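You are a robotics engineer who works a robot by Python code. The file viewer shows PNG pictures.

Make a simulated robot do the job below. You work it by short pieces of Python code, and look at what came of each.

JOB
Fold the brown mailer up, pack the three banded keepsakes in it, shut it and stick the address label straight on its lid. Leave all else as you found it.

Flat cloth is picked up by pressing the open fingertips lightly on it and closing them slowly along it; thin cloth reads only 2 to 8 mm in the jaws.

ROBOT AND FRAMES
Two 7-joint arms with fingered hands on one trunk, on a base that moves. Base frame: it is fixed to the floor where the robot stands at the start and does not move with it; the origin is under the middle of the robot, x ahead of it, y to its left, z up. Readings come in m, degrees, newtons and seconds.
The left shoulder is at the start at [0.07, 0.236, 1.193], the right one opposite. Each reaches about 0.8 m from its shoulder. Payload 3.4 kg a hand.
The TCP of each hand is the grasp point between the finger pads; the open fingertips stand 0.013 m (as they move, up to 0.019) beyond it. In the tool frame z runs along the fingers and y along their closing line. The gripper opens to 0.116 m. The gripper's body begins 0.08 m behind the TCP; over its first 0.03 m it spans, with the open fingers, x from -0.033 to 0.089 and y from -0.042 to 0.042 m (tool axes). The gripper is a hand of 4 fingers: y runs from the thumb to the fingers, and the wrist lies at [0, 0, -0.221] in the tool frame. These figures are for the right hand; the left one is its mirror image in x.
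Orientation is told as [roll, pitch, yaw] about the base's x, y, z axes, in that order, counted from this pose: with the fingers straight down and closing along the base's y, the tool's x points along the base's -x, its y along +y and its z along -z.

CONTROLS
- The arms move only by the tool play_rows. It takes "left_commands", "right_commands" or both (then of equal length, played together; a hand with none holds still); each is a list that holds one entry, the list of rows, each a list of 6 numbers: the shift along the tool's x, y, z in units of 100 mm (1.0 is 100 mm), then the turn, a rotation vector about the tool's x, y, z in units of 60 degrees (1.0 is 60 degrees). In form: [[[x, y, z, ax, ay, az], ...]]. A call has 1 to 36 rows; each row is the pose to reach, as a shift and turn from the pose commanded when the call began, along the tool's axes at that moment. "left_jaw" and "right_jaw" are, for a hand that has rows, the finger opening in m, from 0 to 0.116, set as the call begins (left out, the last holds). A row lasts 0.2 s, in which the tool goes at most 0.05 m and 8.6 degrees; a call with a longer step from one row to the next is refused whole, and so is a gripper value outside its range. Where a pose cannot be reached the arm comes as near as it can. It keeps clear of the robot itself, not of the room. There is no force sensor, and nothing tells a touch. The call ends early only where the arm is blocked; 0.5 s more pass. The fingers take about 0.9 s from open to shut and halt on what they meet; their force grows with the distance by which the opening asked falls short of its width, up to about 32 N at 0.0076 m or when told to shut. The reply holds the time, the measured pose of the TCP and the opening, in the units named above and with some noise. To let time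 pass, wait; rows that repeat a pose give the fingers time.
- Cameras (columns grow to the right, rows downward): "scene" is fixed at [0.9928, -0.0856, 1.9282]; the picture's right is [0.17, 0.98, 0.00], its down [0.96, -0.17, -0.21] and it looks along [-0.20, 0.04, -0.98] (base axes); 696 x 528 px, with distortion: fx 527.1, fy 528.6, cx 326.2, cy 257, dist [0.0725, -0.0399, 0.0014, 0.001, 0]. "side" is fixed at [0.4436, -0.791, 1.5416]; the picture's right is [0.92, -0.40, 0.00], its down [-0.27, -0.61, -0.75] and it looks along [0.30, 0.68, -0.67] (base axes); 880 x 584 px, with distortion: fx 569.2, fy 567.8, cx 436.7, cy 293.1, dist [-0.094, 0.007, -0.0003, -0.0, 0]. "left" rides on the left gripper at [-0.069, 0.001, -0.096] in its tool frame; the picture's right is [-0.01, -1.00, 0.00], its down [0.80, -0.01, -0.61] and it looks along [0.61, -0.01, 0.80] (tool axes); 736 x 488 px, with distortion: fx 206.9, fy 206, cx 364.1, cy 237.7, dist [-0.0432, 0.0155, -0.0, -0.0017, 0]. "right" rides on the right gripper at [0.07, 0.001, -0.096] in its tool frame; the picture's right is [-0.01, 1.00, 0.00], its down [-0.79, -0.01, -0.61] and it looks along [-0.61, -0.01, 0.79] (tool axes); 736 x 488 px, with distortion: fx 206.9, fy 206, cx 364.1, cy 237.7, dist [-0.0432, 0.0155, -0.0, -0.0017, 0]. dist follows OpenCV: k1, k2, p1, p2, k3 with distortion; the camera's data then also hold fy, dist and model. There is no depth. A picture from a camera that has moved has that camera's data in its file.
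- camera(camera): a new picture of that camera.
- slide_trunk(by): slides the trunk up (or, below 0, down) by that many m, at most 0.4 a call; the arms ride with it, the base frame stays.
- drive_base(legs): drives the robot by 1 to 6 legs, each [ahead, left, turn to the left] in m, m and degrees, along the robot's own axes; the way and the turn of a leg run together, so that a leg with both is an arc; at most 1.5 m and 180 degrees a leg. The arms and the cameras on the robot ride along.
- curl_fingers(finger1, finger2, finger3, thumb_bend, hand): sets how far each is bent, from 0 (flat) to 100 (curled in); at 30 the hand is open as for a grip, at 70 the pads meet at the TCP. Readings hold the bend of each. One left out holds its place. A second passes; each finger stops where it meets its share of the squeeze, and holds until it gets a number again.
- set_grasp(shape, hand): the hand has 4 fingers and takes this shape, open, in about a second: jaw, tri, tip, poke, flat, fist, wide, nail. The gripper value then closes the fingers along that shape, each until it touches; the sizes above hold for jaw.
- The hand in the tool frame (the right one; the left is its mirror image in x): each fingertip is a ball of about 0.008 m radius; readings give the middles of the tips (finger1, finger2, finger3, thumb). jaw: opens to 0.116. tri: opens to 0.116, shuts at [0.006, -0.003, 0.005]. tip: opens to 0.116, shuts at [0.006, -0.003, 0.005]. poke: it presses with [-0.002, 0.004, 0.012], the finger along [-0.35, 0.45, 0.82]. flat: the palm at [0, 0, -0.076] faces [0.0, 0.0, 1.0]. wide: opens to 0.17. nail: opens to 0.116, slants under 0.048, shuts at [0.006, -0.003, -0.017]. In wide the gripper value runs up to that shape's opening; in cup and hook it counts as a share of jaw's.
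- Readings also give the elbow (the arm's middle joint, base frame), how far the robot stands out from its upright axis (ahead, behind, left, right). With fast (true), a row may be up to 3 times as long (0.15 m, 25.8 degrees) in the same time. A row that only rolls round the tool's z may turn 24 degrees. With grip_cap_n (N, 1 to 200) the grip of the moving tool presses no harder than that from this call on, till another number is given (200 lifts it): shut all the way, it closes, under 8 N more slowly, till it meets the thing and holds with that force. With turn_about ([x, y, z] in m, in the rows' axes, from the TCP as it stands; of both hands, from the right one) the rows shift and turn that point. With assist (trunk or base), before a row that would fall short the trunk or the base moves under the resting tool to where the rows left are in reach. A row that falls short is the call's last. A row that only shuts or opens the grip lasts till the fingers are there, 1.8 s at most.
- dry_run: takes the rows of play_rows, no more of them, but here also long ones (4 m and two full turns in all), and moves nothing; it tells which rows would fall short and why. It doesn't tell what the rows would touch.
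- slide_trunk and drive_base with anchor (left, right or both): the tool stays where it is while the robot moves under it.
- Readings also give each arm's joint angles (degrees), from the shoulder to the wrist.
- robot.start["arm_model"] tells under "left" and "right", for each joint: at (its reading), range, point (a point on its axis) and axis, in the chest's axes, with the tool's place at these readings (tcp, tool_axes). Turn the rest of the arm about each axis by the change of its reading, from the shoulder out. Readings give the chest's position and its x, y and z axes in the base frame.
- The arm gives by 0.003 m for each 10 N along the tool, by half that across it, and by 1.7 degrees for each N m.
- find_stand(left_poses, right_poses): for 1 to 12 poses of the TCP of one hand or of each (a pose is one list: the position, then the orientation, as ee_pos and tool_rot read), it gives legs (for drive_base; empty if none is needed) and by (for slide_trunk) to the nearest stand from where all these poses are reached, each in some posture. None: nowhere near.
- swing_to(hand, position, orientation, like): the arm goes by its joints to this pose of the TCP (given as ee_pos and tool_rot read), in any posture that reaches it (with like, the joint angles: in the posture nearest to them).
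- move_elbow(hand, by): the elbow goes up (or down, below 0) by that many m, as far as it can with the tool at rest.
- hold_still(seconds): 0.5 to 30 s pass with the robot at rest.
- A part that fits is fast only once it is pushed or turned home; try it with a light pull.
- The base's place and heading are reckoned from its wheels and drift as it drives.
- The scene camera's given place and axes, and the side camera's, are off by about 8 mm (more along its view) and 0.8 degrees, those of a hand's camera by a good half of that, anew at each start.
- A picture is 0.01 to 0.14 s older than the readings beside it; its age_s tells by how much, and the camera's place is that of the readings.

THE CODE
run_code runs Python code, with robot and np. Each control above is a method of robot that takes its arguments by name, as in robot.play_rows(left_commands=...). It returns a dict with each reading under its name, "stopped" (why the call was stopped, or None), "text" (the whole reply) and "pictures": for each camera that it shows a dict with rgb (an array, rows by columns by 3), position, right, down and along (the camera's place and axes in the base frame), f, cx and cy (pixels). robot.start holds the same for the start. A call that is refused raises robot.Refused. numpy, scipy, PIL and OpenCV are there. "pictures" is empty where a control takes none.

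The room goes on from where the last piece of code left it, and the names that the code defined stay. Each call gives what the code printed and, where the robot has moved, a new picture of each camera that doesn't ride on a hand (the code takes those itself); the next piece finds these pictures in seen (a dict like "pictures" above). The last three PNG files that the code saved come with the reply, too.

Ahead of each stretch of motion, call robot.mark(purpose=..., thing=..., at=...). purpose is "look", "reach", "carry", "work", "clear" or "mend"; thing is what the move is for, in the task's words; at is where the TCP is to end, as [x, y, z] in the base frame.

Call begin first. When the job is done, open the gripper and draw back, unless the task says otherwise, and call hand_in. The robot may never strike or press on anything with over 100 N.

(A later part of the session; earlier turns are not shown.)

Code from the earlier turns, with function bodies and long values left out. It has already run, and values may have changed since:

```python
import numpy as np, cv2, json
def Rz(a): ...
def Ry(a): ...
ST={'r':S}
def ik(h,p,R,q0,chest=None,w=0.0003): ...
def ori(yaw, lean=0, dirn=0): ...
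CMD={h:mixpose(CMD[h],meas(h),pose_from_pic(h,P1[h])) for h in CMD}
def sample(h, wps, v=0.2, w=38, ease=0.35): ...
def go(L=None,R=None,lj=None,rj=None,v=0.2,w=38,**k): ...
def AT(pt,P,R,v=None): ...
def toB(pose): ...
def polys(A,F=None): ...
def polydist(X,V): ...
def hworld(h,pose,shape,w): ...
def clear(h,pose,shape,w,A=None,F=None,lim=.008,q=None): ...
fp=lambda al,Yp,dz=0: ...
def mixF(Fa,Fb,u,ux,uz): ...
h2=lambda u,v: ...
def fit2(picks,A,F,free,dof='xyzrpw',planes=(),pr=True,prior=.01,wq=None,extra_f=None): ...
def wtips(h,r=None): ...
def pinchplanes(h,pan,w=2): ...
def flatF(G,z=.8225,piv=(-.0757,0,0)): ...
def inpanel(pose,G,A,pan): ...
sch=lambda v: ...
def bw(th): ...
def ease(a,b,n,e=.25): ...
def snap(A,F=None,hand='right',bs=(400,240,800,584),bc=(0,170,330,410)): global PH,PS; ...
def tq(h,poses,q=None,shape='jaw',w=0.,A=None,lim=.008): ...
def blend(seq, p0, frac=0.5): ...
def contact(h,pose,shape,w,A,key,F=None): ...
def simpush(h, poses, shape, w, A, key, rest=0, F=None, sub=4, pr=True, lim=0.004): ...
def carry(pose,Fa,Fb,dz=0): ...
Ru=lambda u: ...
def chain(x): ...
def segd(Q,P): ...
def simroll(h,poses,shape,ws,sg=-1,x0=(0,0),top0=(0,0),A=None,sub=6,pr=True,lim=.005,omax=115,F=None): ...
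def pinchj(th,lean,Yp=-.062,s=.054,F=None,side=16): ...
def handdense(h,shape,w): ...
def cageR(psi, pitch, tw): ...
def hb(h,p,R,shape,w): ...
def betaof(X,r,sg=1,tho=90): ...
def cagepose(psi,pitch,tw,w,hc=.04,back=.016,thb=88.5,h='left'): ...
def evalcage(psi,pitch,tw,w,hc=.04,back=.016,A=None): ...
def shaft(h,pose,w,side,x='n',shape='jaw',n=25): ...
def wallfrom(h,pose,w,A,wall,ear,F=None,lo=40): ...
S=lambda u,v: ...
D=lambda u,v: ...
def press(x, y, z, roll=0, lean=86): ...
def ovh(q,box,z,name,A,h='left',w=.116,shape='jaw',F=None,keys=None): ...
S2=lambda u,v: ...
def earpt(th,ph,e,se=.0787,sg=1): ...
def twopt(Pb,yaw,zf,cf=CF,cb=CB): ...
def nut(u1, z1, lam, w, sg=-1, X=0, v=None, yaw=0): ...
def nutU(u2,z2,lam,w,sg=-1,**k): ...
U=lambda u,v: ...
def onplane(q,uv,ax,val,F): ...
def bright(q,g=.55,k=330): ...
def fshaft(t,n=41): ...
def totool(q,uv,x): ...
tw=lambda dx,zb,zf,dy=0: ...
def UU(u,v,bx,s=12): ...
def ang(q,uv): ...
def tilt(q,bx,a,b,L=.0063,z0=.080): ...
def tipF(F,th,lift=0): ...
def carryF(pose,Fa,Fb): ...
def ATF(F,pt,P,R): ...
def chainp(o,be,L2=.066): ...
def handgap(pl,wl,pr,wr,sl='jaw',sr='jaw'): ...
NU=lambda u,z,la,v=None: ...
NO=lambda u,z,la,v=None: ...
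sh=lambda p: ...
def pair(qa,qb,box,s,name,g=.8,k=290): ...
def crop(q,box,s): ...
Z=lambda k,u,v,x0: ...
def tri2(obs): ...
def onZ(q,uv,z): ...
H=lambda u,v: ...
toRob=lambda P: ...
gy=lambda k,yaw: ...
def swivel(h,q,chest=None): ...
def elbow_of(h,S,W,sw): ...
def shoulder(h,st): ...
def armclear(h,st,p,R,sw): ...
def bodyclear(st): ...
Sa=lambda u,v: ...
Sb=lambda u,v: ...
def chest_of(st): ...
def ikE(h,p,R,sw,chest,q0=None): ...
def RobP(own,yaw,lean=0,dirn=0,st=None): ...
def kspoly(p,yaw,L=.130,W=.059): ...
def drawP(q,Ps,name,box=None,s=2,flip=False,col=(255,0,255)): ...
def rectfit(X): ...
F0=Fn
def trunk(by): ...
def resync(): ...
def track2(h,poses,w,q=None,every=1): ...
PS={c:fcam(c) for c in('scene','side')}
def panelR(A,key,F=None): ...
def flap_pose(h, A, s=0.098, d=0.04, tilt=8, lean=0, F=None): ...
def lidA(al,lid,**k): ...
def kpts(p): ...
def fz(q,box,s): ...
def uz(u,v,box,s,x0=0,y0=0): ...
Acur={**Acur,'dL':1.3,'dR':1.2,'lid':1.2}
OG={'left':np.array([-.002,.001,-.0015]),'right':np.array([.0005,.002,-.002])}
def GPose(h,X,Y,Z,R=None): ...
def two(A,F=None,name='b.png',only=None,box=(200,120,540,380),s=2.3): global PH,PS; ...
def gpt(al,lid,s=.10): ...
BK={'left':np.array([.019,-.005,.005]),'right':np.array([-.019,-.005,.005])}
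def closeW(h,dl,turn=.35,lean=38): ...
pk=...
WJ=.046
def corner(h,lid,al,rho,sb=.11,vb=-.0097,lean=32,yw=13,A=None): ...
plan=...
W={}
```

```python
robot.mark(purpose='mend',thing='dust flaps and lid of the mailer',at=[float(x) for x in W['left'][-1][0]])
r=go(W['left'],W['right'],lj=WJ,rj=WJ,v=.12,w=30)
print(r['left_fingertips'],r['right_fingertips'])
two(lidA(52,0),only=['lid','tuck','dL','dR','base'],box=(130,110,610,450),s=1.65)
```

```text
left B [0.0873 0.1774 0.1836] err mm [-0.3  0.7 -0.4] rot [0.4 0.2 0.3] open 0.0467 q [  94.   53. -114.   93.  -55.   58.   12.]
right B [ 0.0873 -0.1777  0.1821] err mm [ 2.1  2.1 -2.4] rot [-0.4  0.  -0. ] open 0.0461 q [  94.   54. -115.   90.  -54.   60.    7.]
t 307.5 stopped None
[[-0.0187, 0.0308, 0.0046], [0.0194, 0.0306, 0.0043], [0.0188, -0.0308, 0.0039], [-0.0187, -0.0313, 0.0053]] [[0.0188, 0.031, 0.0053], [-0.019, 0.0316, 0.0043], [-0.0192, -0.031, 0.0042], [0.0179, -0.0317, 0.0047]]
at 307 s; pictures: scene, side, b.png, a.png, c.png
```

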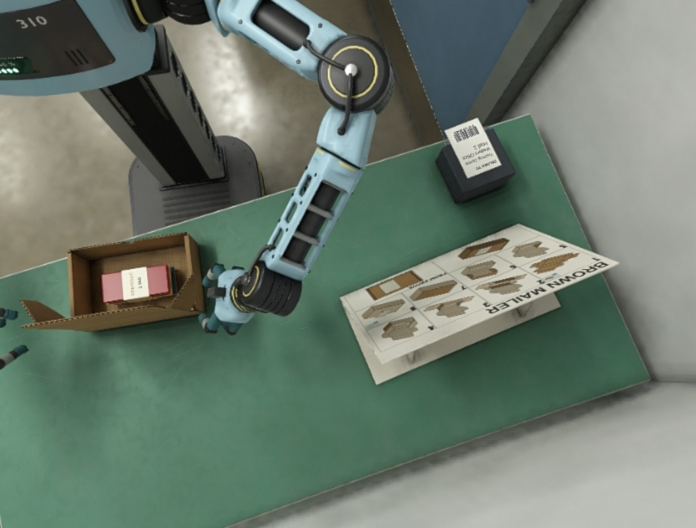

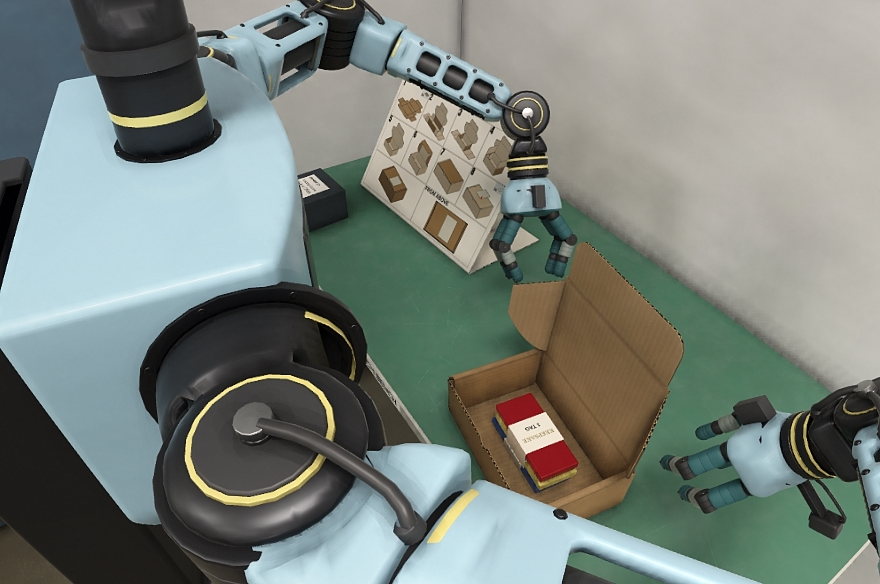

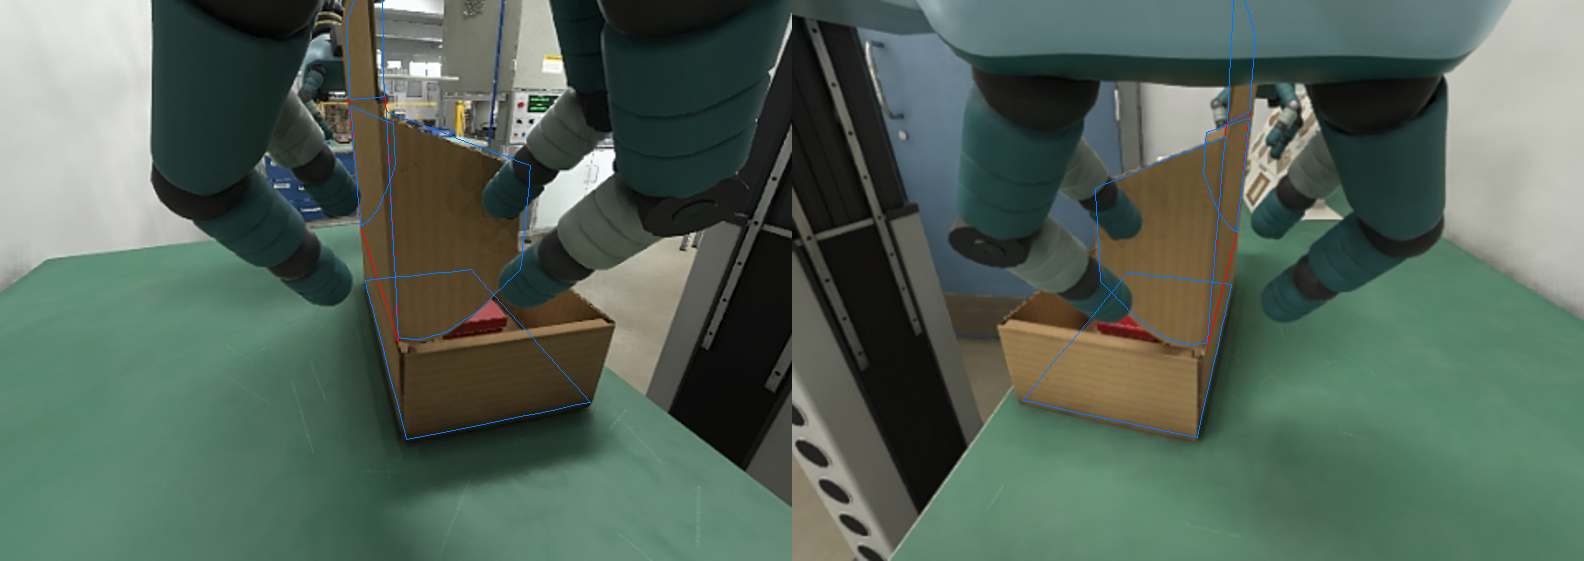

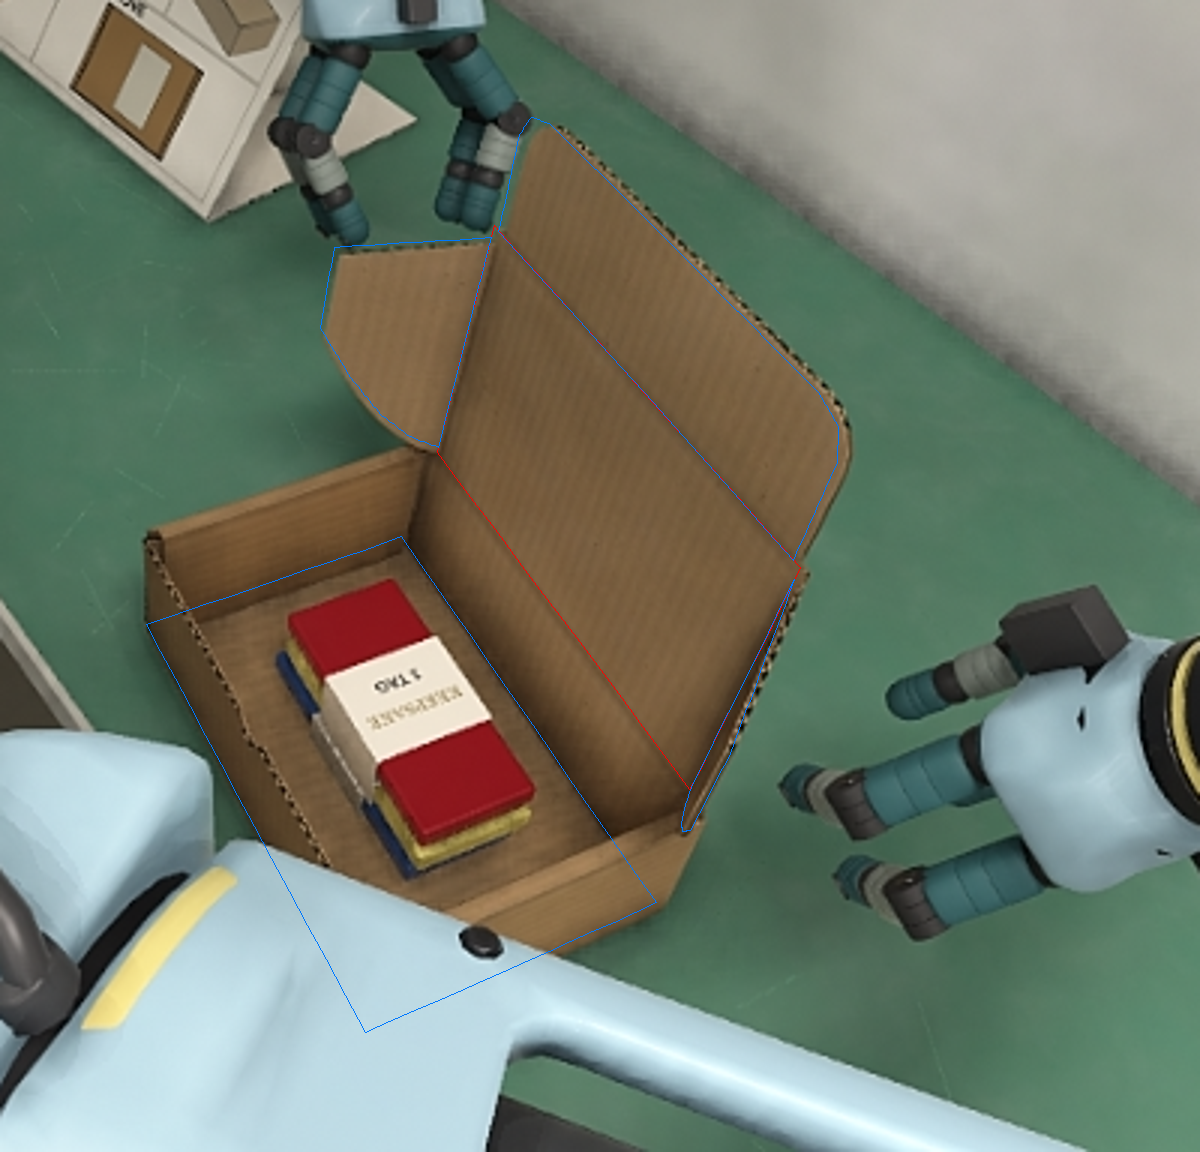

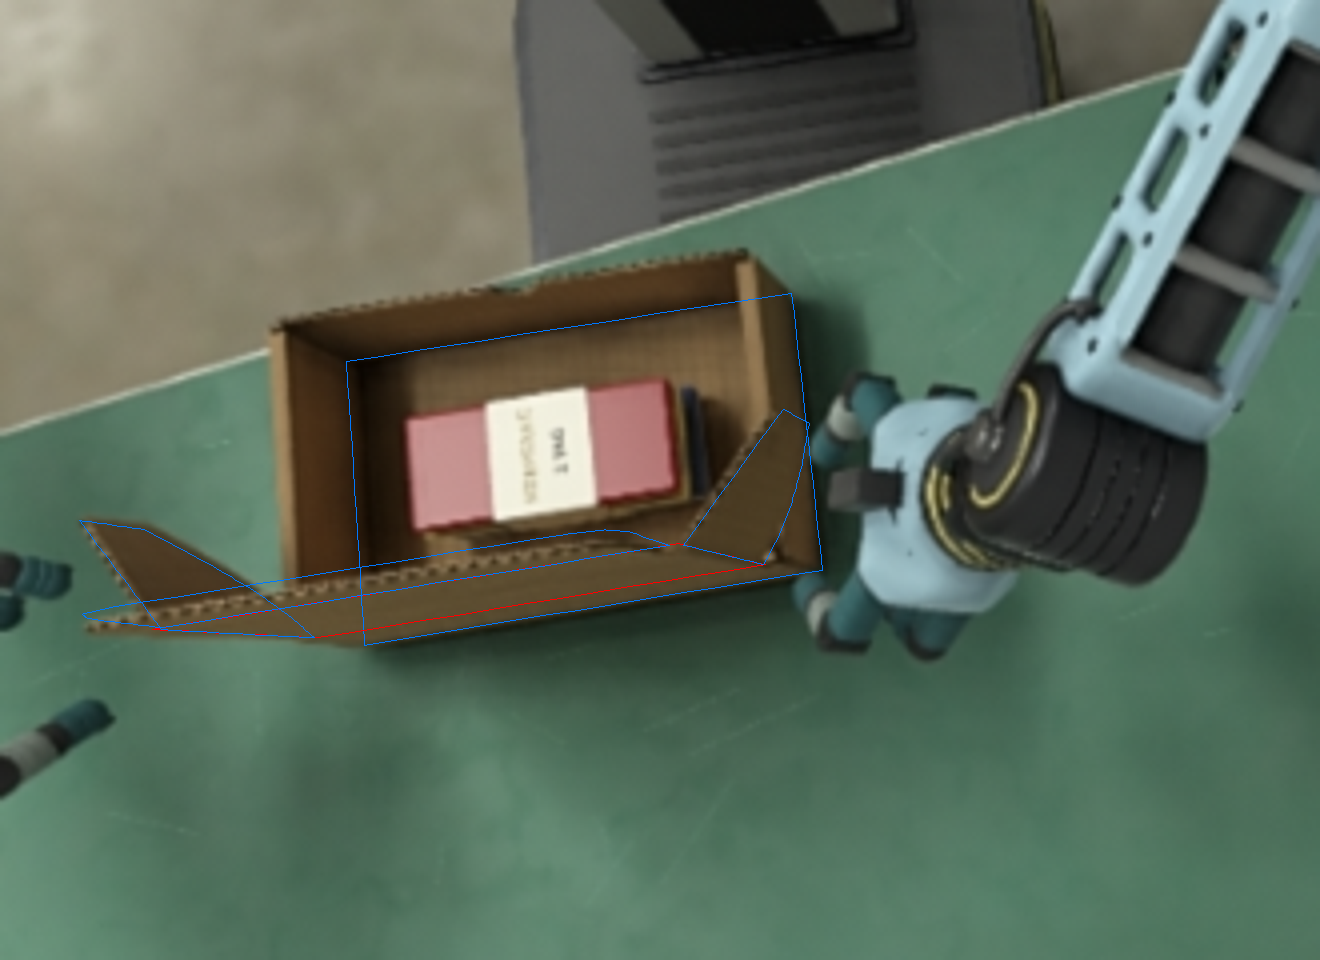

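```python
OG={'left':np.array([-.001,.001,.0005]),'right':np.array([.001,.002,-.002])}
plan1=[(-.5,53,0,.112,-.0225),(0,65,0,.112,-.017),(0,80,0,.112,-.013),(1,101,0,.112,-.0105)]
W={h:[corner(h,*x)[0] for x in plan1] for h in BK}; print([corner('left',*x)[1] for x in plan1])
r=go(W['left'],W['right'],v=.06)
print(r['left_fingertips'],r['right_fingertips'])
two(lidA(101,1),only=['lid','tuck','dL','dR','base'],box=(130,110,610,488),s=1.65)
```

```text
[(np.float64(0.054), np.float64(0.108), np.float64(0.132)), (np.float64(0.053), np.float64(0.109), np.float64(0.122)), (np.float64(0.051), np.float64(0.109), np.float64(0.109)), (np.float64(0.05), np.float64(0.11), np.float64(0.091))]
left B [0.0667 0.1141 0.1838] err mm [-2.5 -1.   0.9] rot [0.3 0.2 0.1] open 0.0467 q [  94.   47. -114.   98.  -59.   52.   22.]
right B [ 0.0685 -0.1176  0.1819] err mm [ 1.3  0.5 -3.5] rot [-0.3  0.   0.1] open 0.0462 q [  94.   50. -115.   98.  -58.   54.   17.]
t 309.5 stopped None
[[-0.0187, 0.0308, 0.0046], [0.0194, 0.0306, 0.0043], [0.0188, -0.0308, 0.0039], [-0.0187, -0.0313, 0.0053]] [[0.0188, 0.031, 0.0053], [-0.019, 0.0316, 0.0043], [-0.0192, -0.031, 0.0042], [0.0179, -0.0317, 0.0047]]
at 309 s; pictures: scene, side, b.png, a.png, c.png
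```

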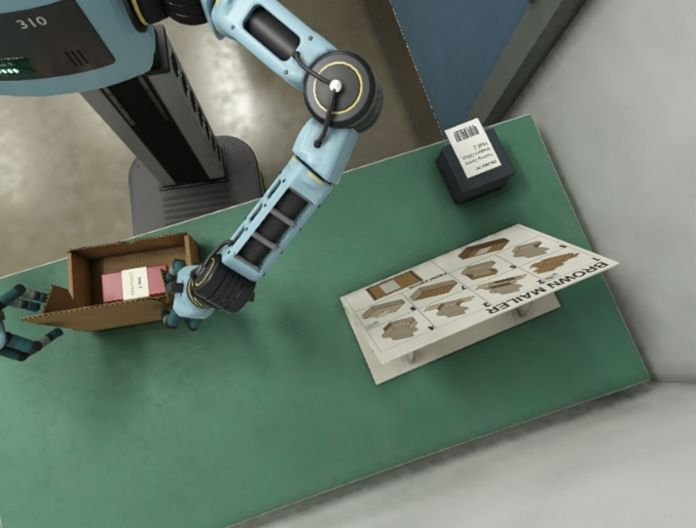

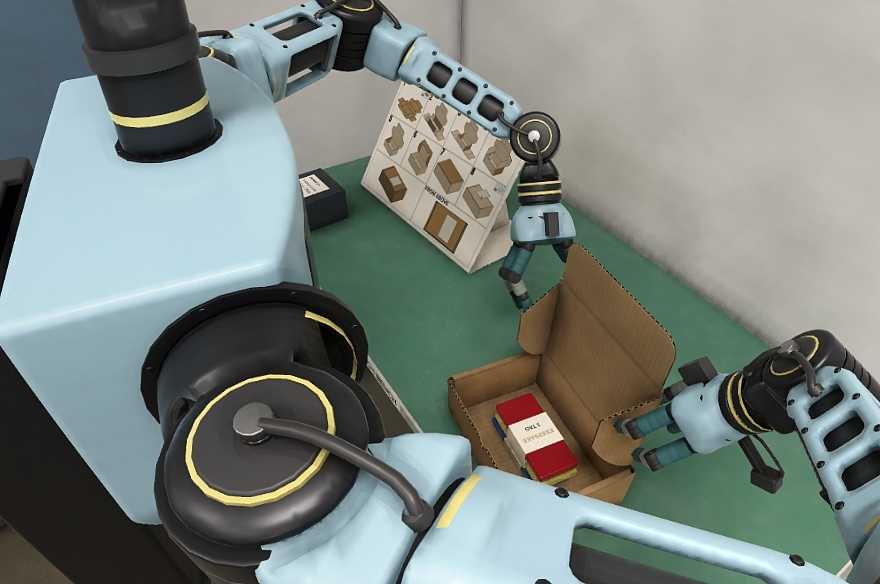

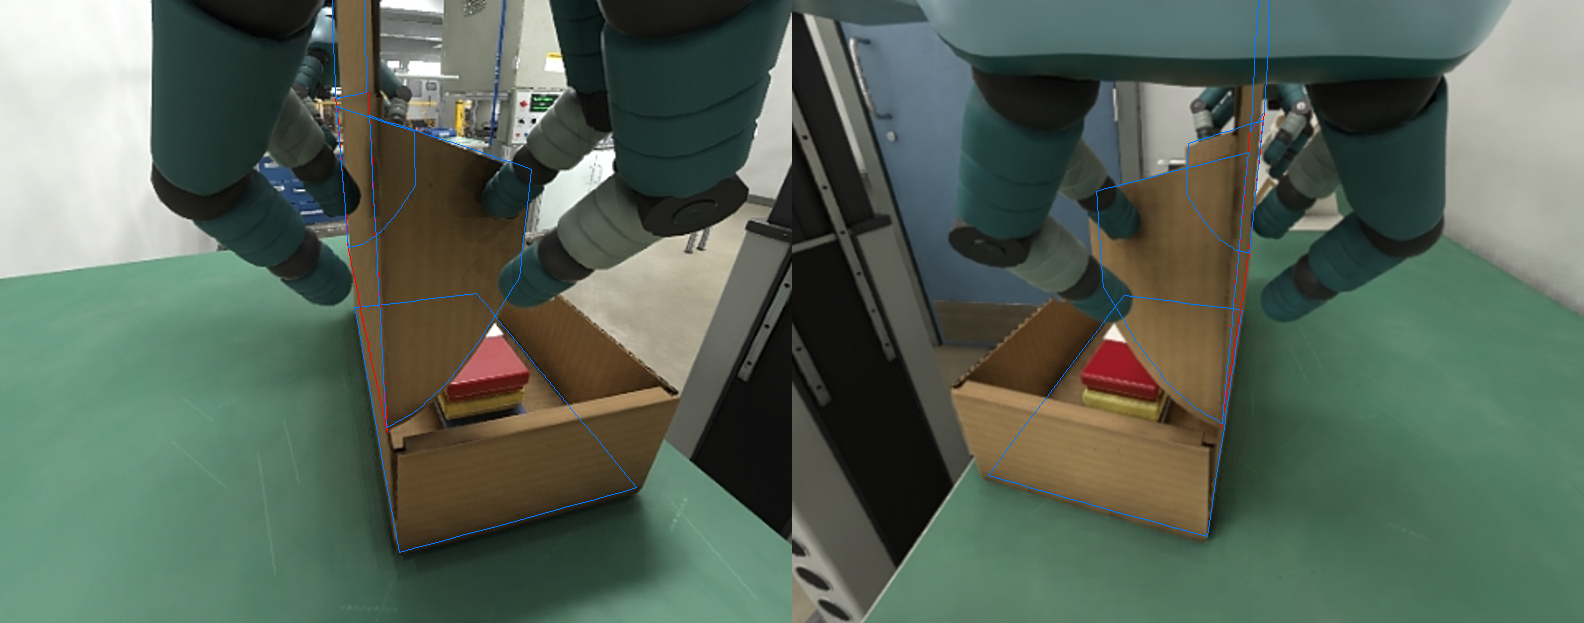

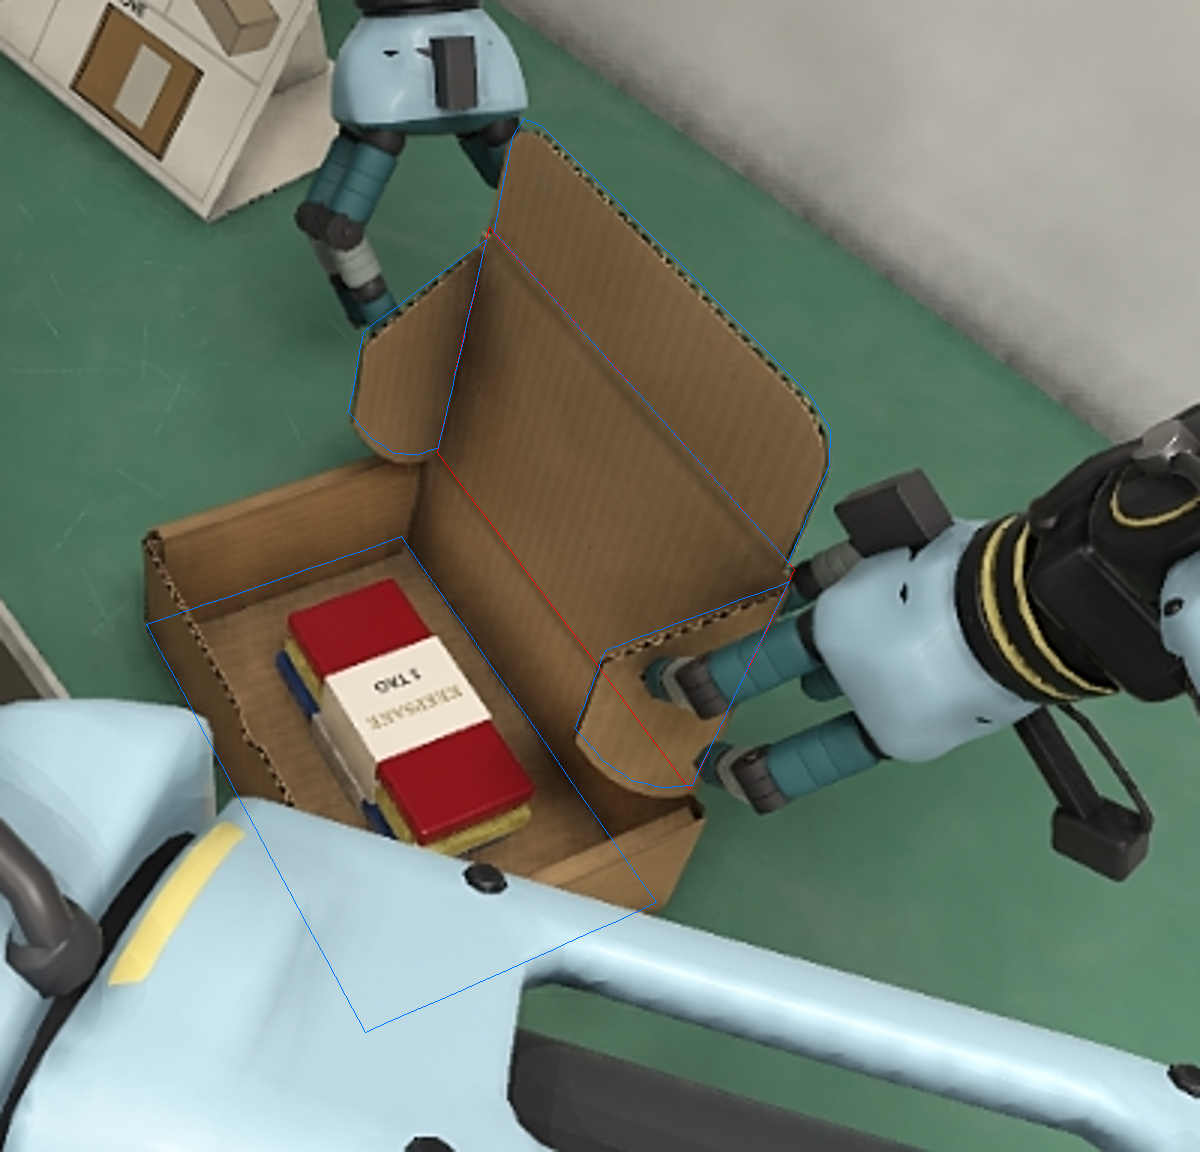

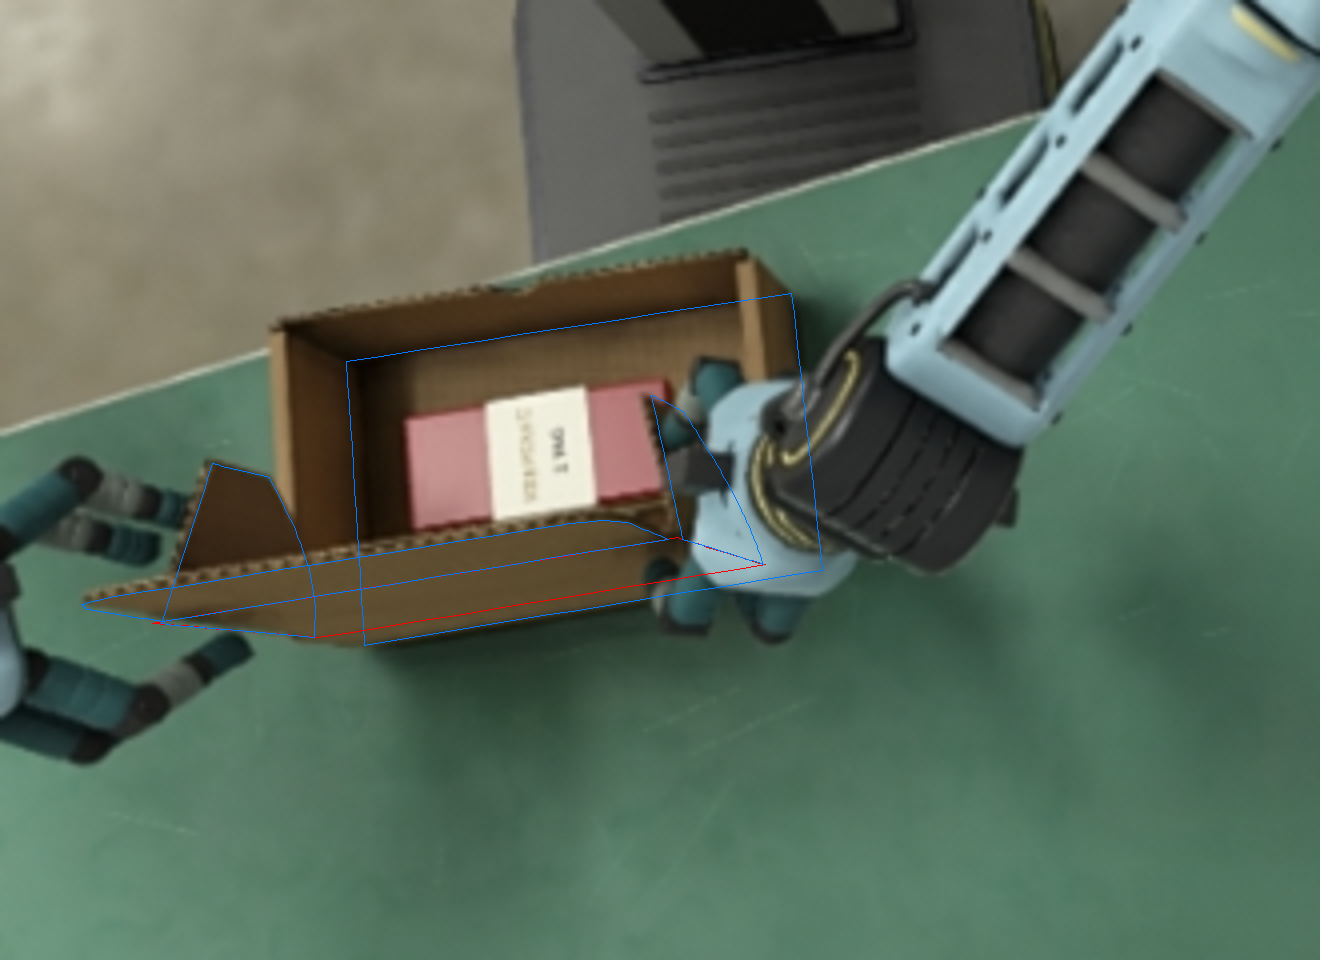

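```python
OG={'left':np.array([-.002,-.0005,.001]),'right':np.array([.0015,.0005,-.003])}
plan2=[(7,101,2.5,.1085,-.0097),(13,101,5,.105,-.0097),(19,101,7.5,.101,-.0097),(25,101,10,.097,-.0097)]
W={h:[corner(h,*x)[0] for x in plan2] for h in BK}
robot.mark(purpose='work',thing='lid of the mailer',at=[float(x) for x in corner('left',47,101,19,.082,-.0097)[0][0]])
r=go(W['left'],W['right'],v=.05)
print(r['left_fingertips'],r['right_fingertips'])
two(lidA(101,25),only=['lid','tuck','dL','dR','base'],box=(130,110,610,488),s=1.65)
```

```text
left B [0.0297 0.1178 0.161 ] err mm [-0.2  1.1  1. ] rot [0.1 0.  0.1] open 0.0464 q [  96.   54. -122.  114.  -77.   37.   32.]
right B [ 0.0261 -0.1145  0.1623] err mm [-0.2  2.2 -1.7] rot [-0.2  0.3 -0. ] open 0.0467 q [  98.   57. -124.  115.  -74.   38.   26.]
t 311.5 stopped None
[[-0.0187, 0.0308, 0.0046], [0.019, 0.0319, 0.0044], [0.0186, -0.0326, 0.0043], [-0.0187, -0.0313, 0.0053]] [[0.0188, 0.031, 0.0053], [-0.0188, 0.0316, 0.0048], [-0.019, -0.0334, 0.0052], [0.0179, -0.0317, 0.0047]]
at 311 s; pictures: scene, side, b.png, a.png, c.png
```

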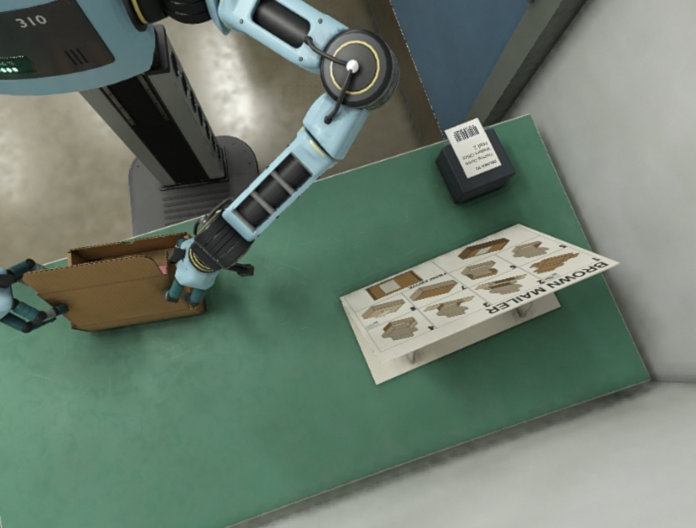

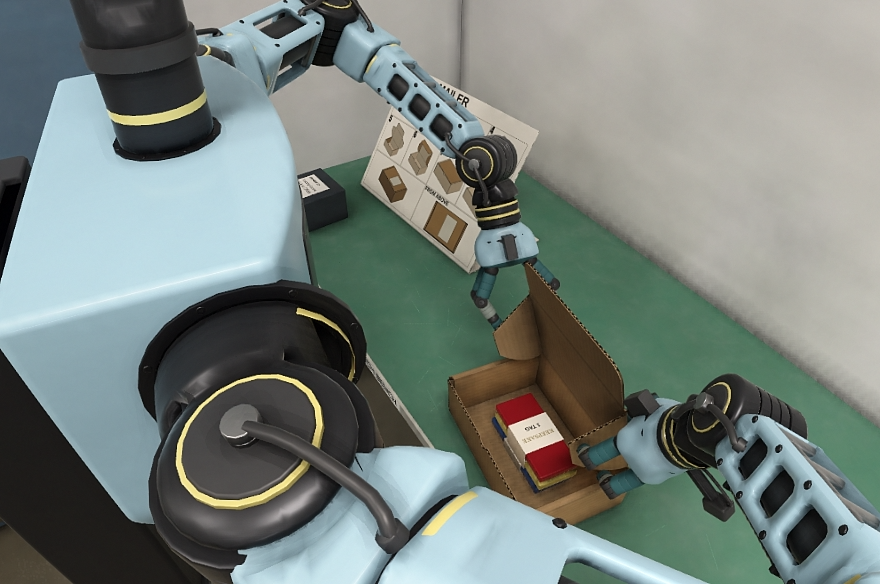

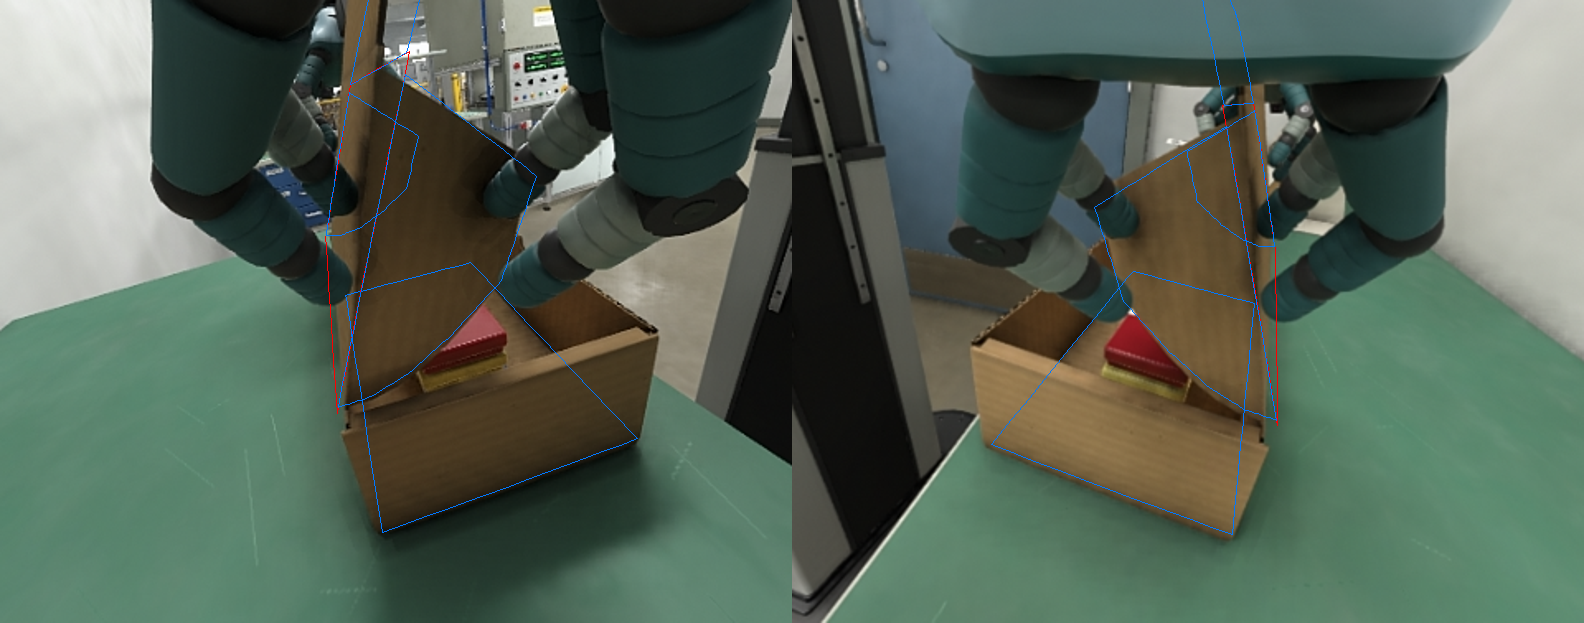

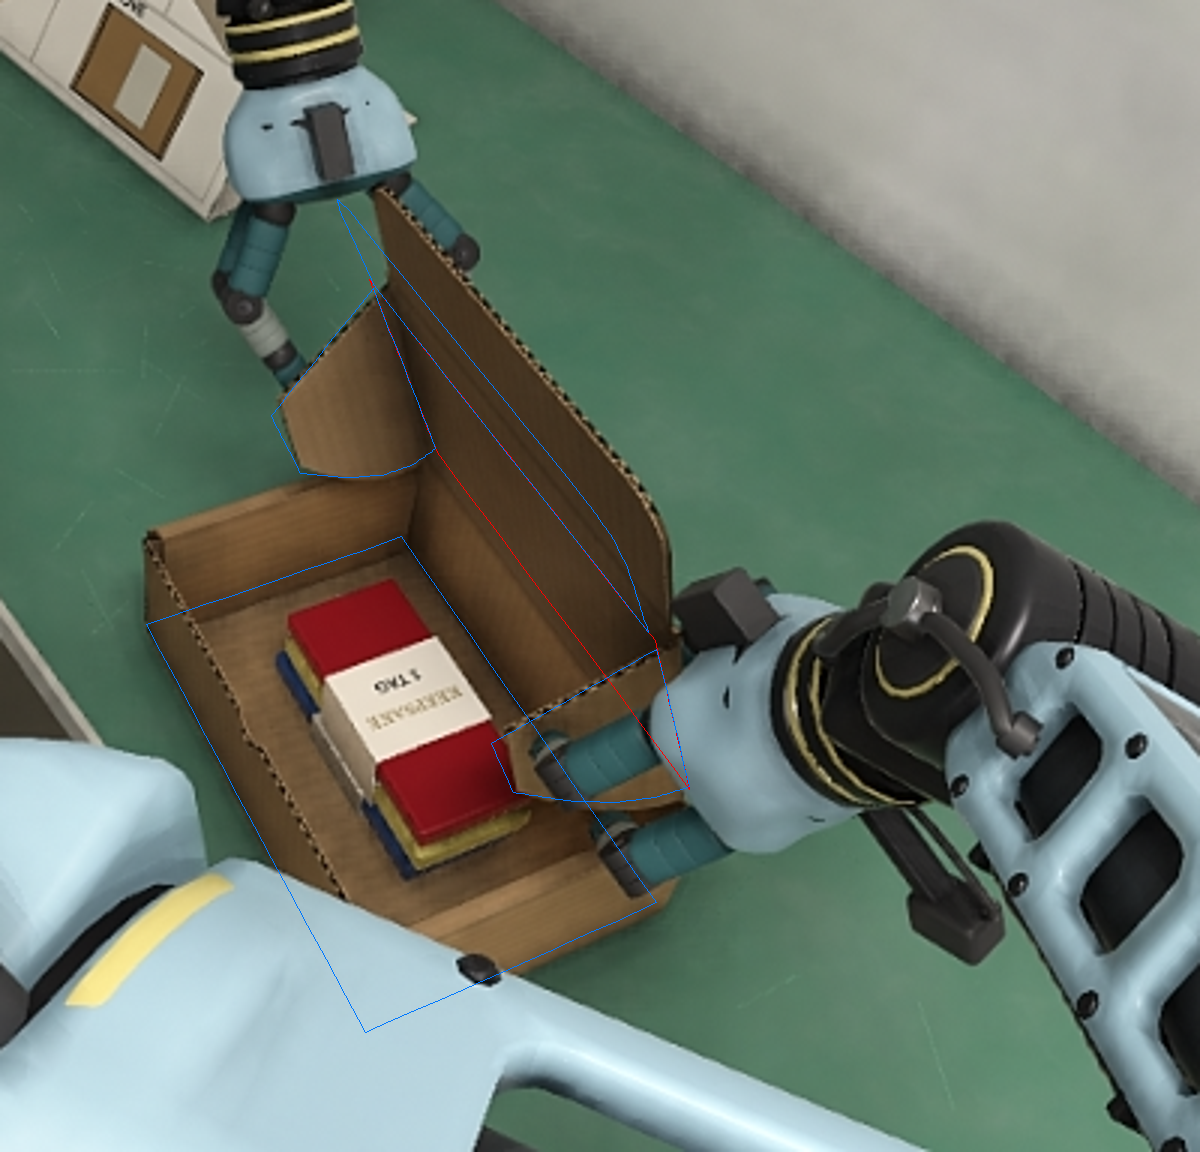

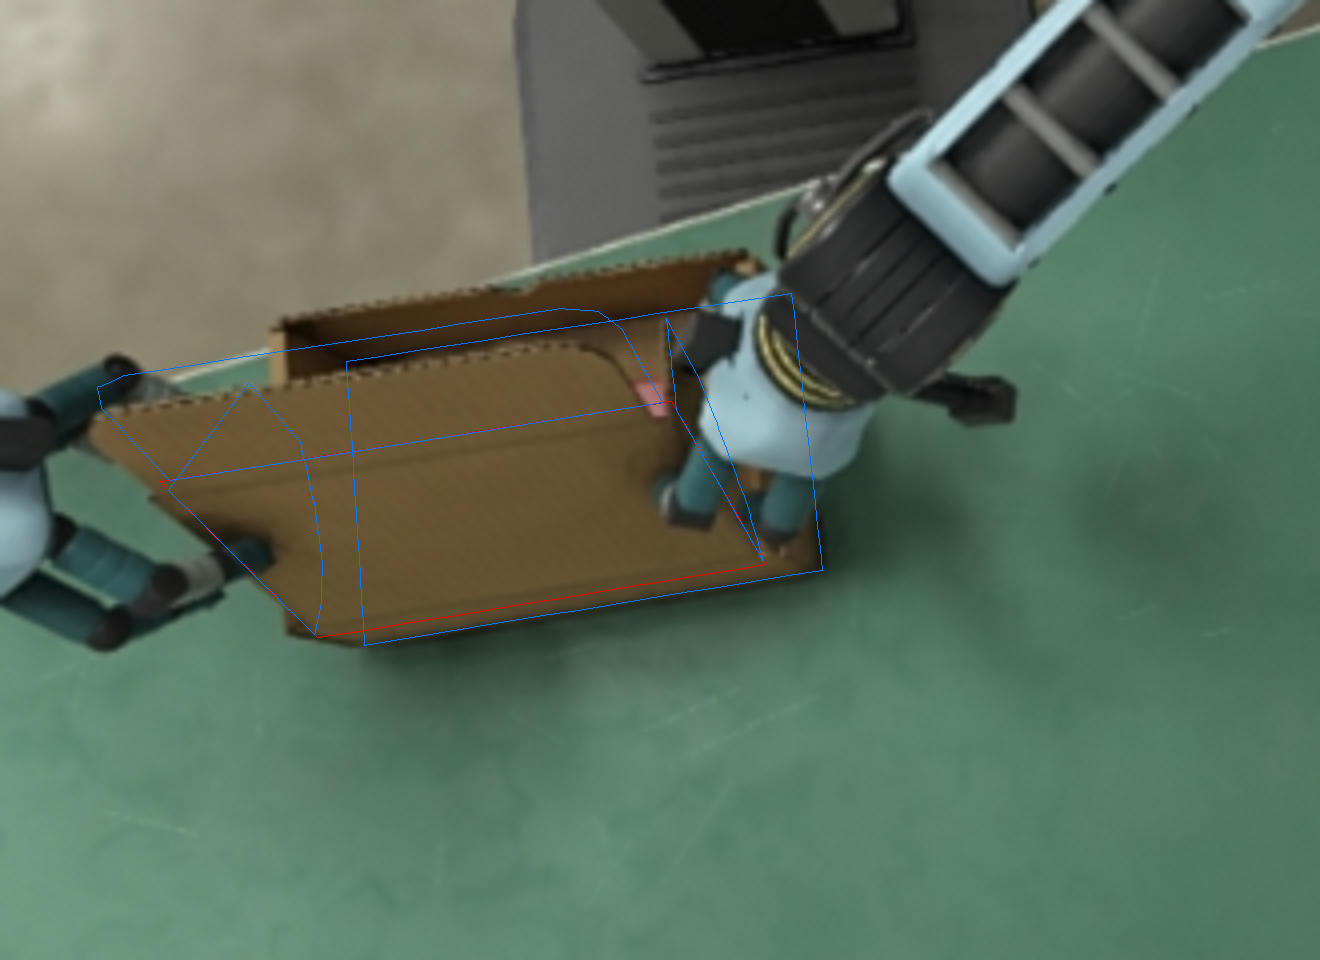

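```python
Acur={**Acur,'b':90.}
plan3=[(27,101,12.5,.093,-.009),(34,101,15,.088,-.009),(41,101,17,.084,-.009),(48,101,19,.079,-.009)]
W={h:[corner(h,*x)[0] for x in plan3] for h in BK}
print(toB(CMD['left'])[0].round(3),[toB(p)[0].round(3) for p in W['left']]); print([corner('left',*x)[1] for x in plan3])
print(clear('left',W['left'][-1],'jaw',WJ,lidA(101,48),F0,lim=.012))
r=go(W['left'],W['right'],v=.05)
print(r['left_fingertips'],r['right_fingertips'])
two(lidA(101,47),only=['lid','tuck','dL','dR','base'],box=(130,110,610,488),s=1.65)
```

```text
[0.03  0.117 0.16 ] [array([0.019, 0.117, 0.152]), array([0.012, 0.117, 0.142]), array([0.006, 0.117, 0.133]), array([0.002, 0.118, 0.122])]
[(np.float64(0.05), np.float64(0.108), np.float64(0.091)), (np.float64(0.049), np.float64(0.108), np.float64(0.091)), (np.float64(0.047), np.float64(0.109), np.float64(0.092)), (np.float64(0.044), np.float64(0.108), np.float64(0.092))]
['lid:tip-n 1', 'dL:tip+n -1']
left B [-0.0003  0.1198  0.1237] err mm [-2.6  2.   1.3] rot [ 0.2 -0.   0. ] open 0.0464 q [  90.   58. -125.  123. -109.   29.   51.]
right B [-0.002  -0.1169  0.1246] err mm [-0.8  0.9 -1.8] rot [ 0.3 -0.   0.1] open 0.0456 q [  90.   64. -125.  123. -102.   29.   39.]
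t 313.6 stopped None
[[-0.0187, 0.0308, 0.0046], [0.019, 0.0319, 0.0044], [0.0191, -0.0311, 0.0037], [-0.0187, -0.0313, 0.0053]] [[0.0188, 0.031, 0.0053], [-0.0192, 0.0316, 0.0051], [-0.0191, -0.0299, 0.0026], [0.0179, -0.0317, 0.0047]]
at 314 s; pictures: scene, side, b.png, a.png, c.png
```

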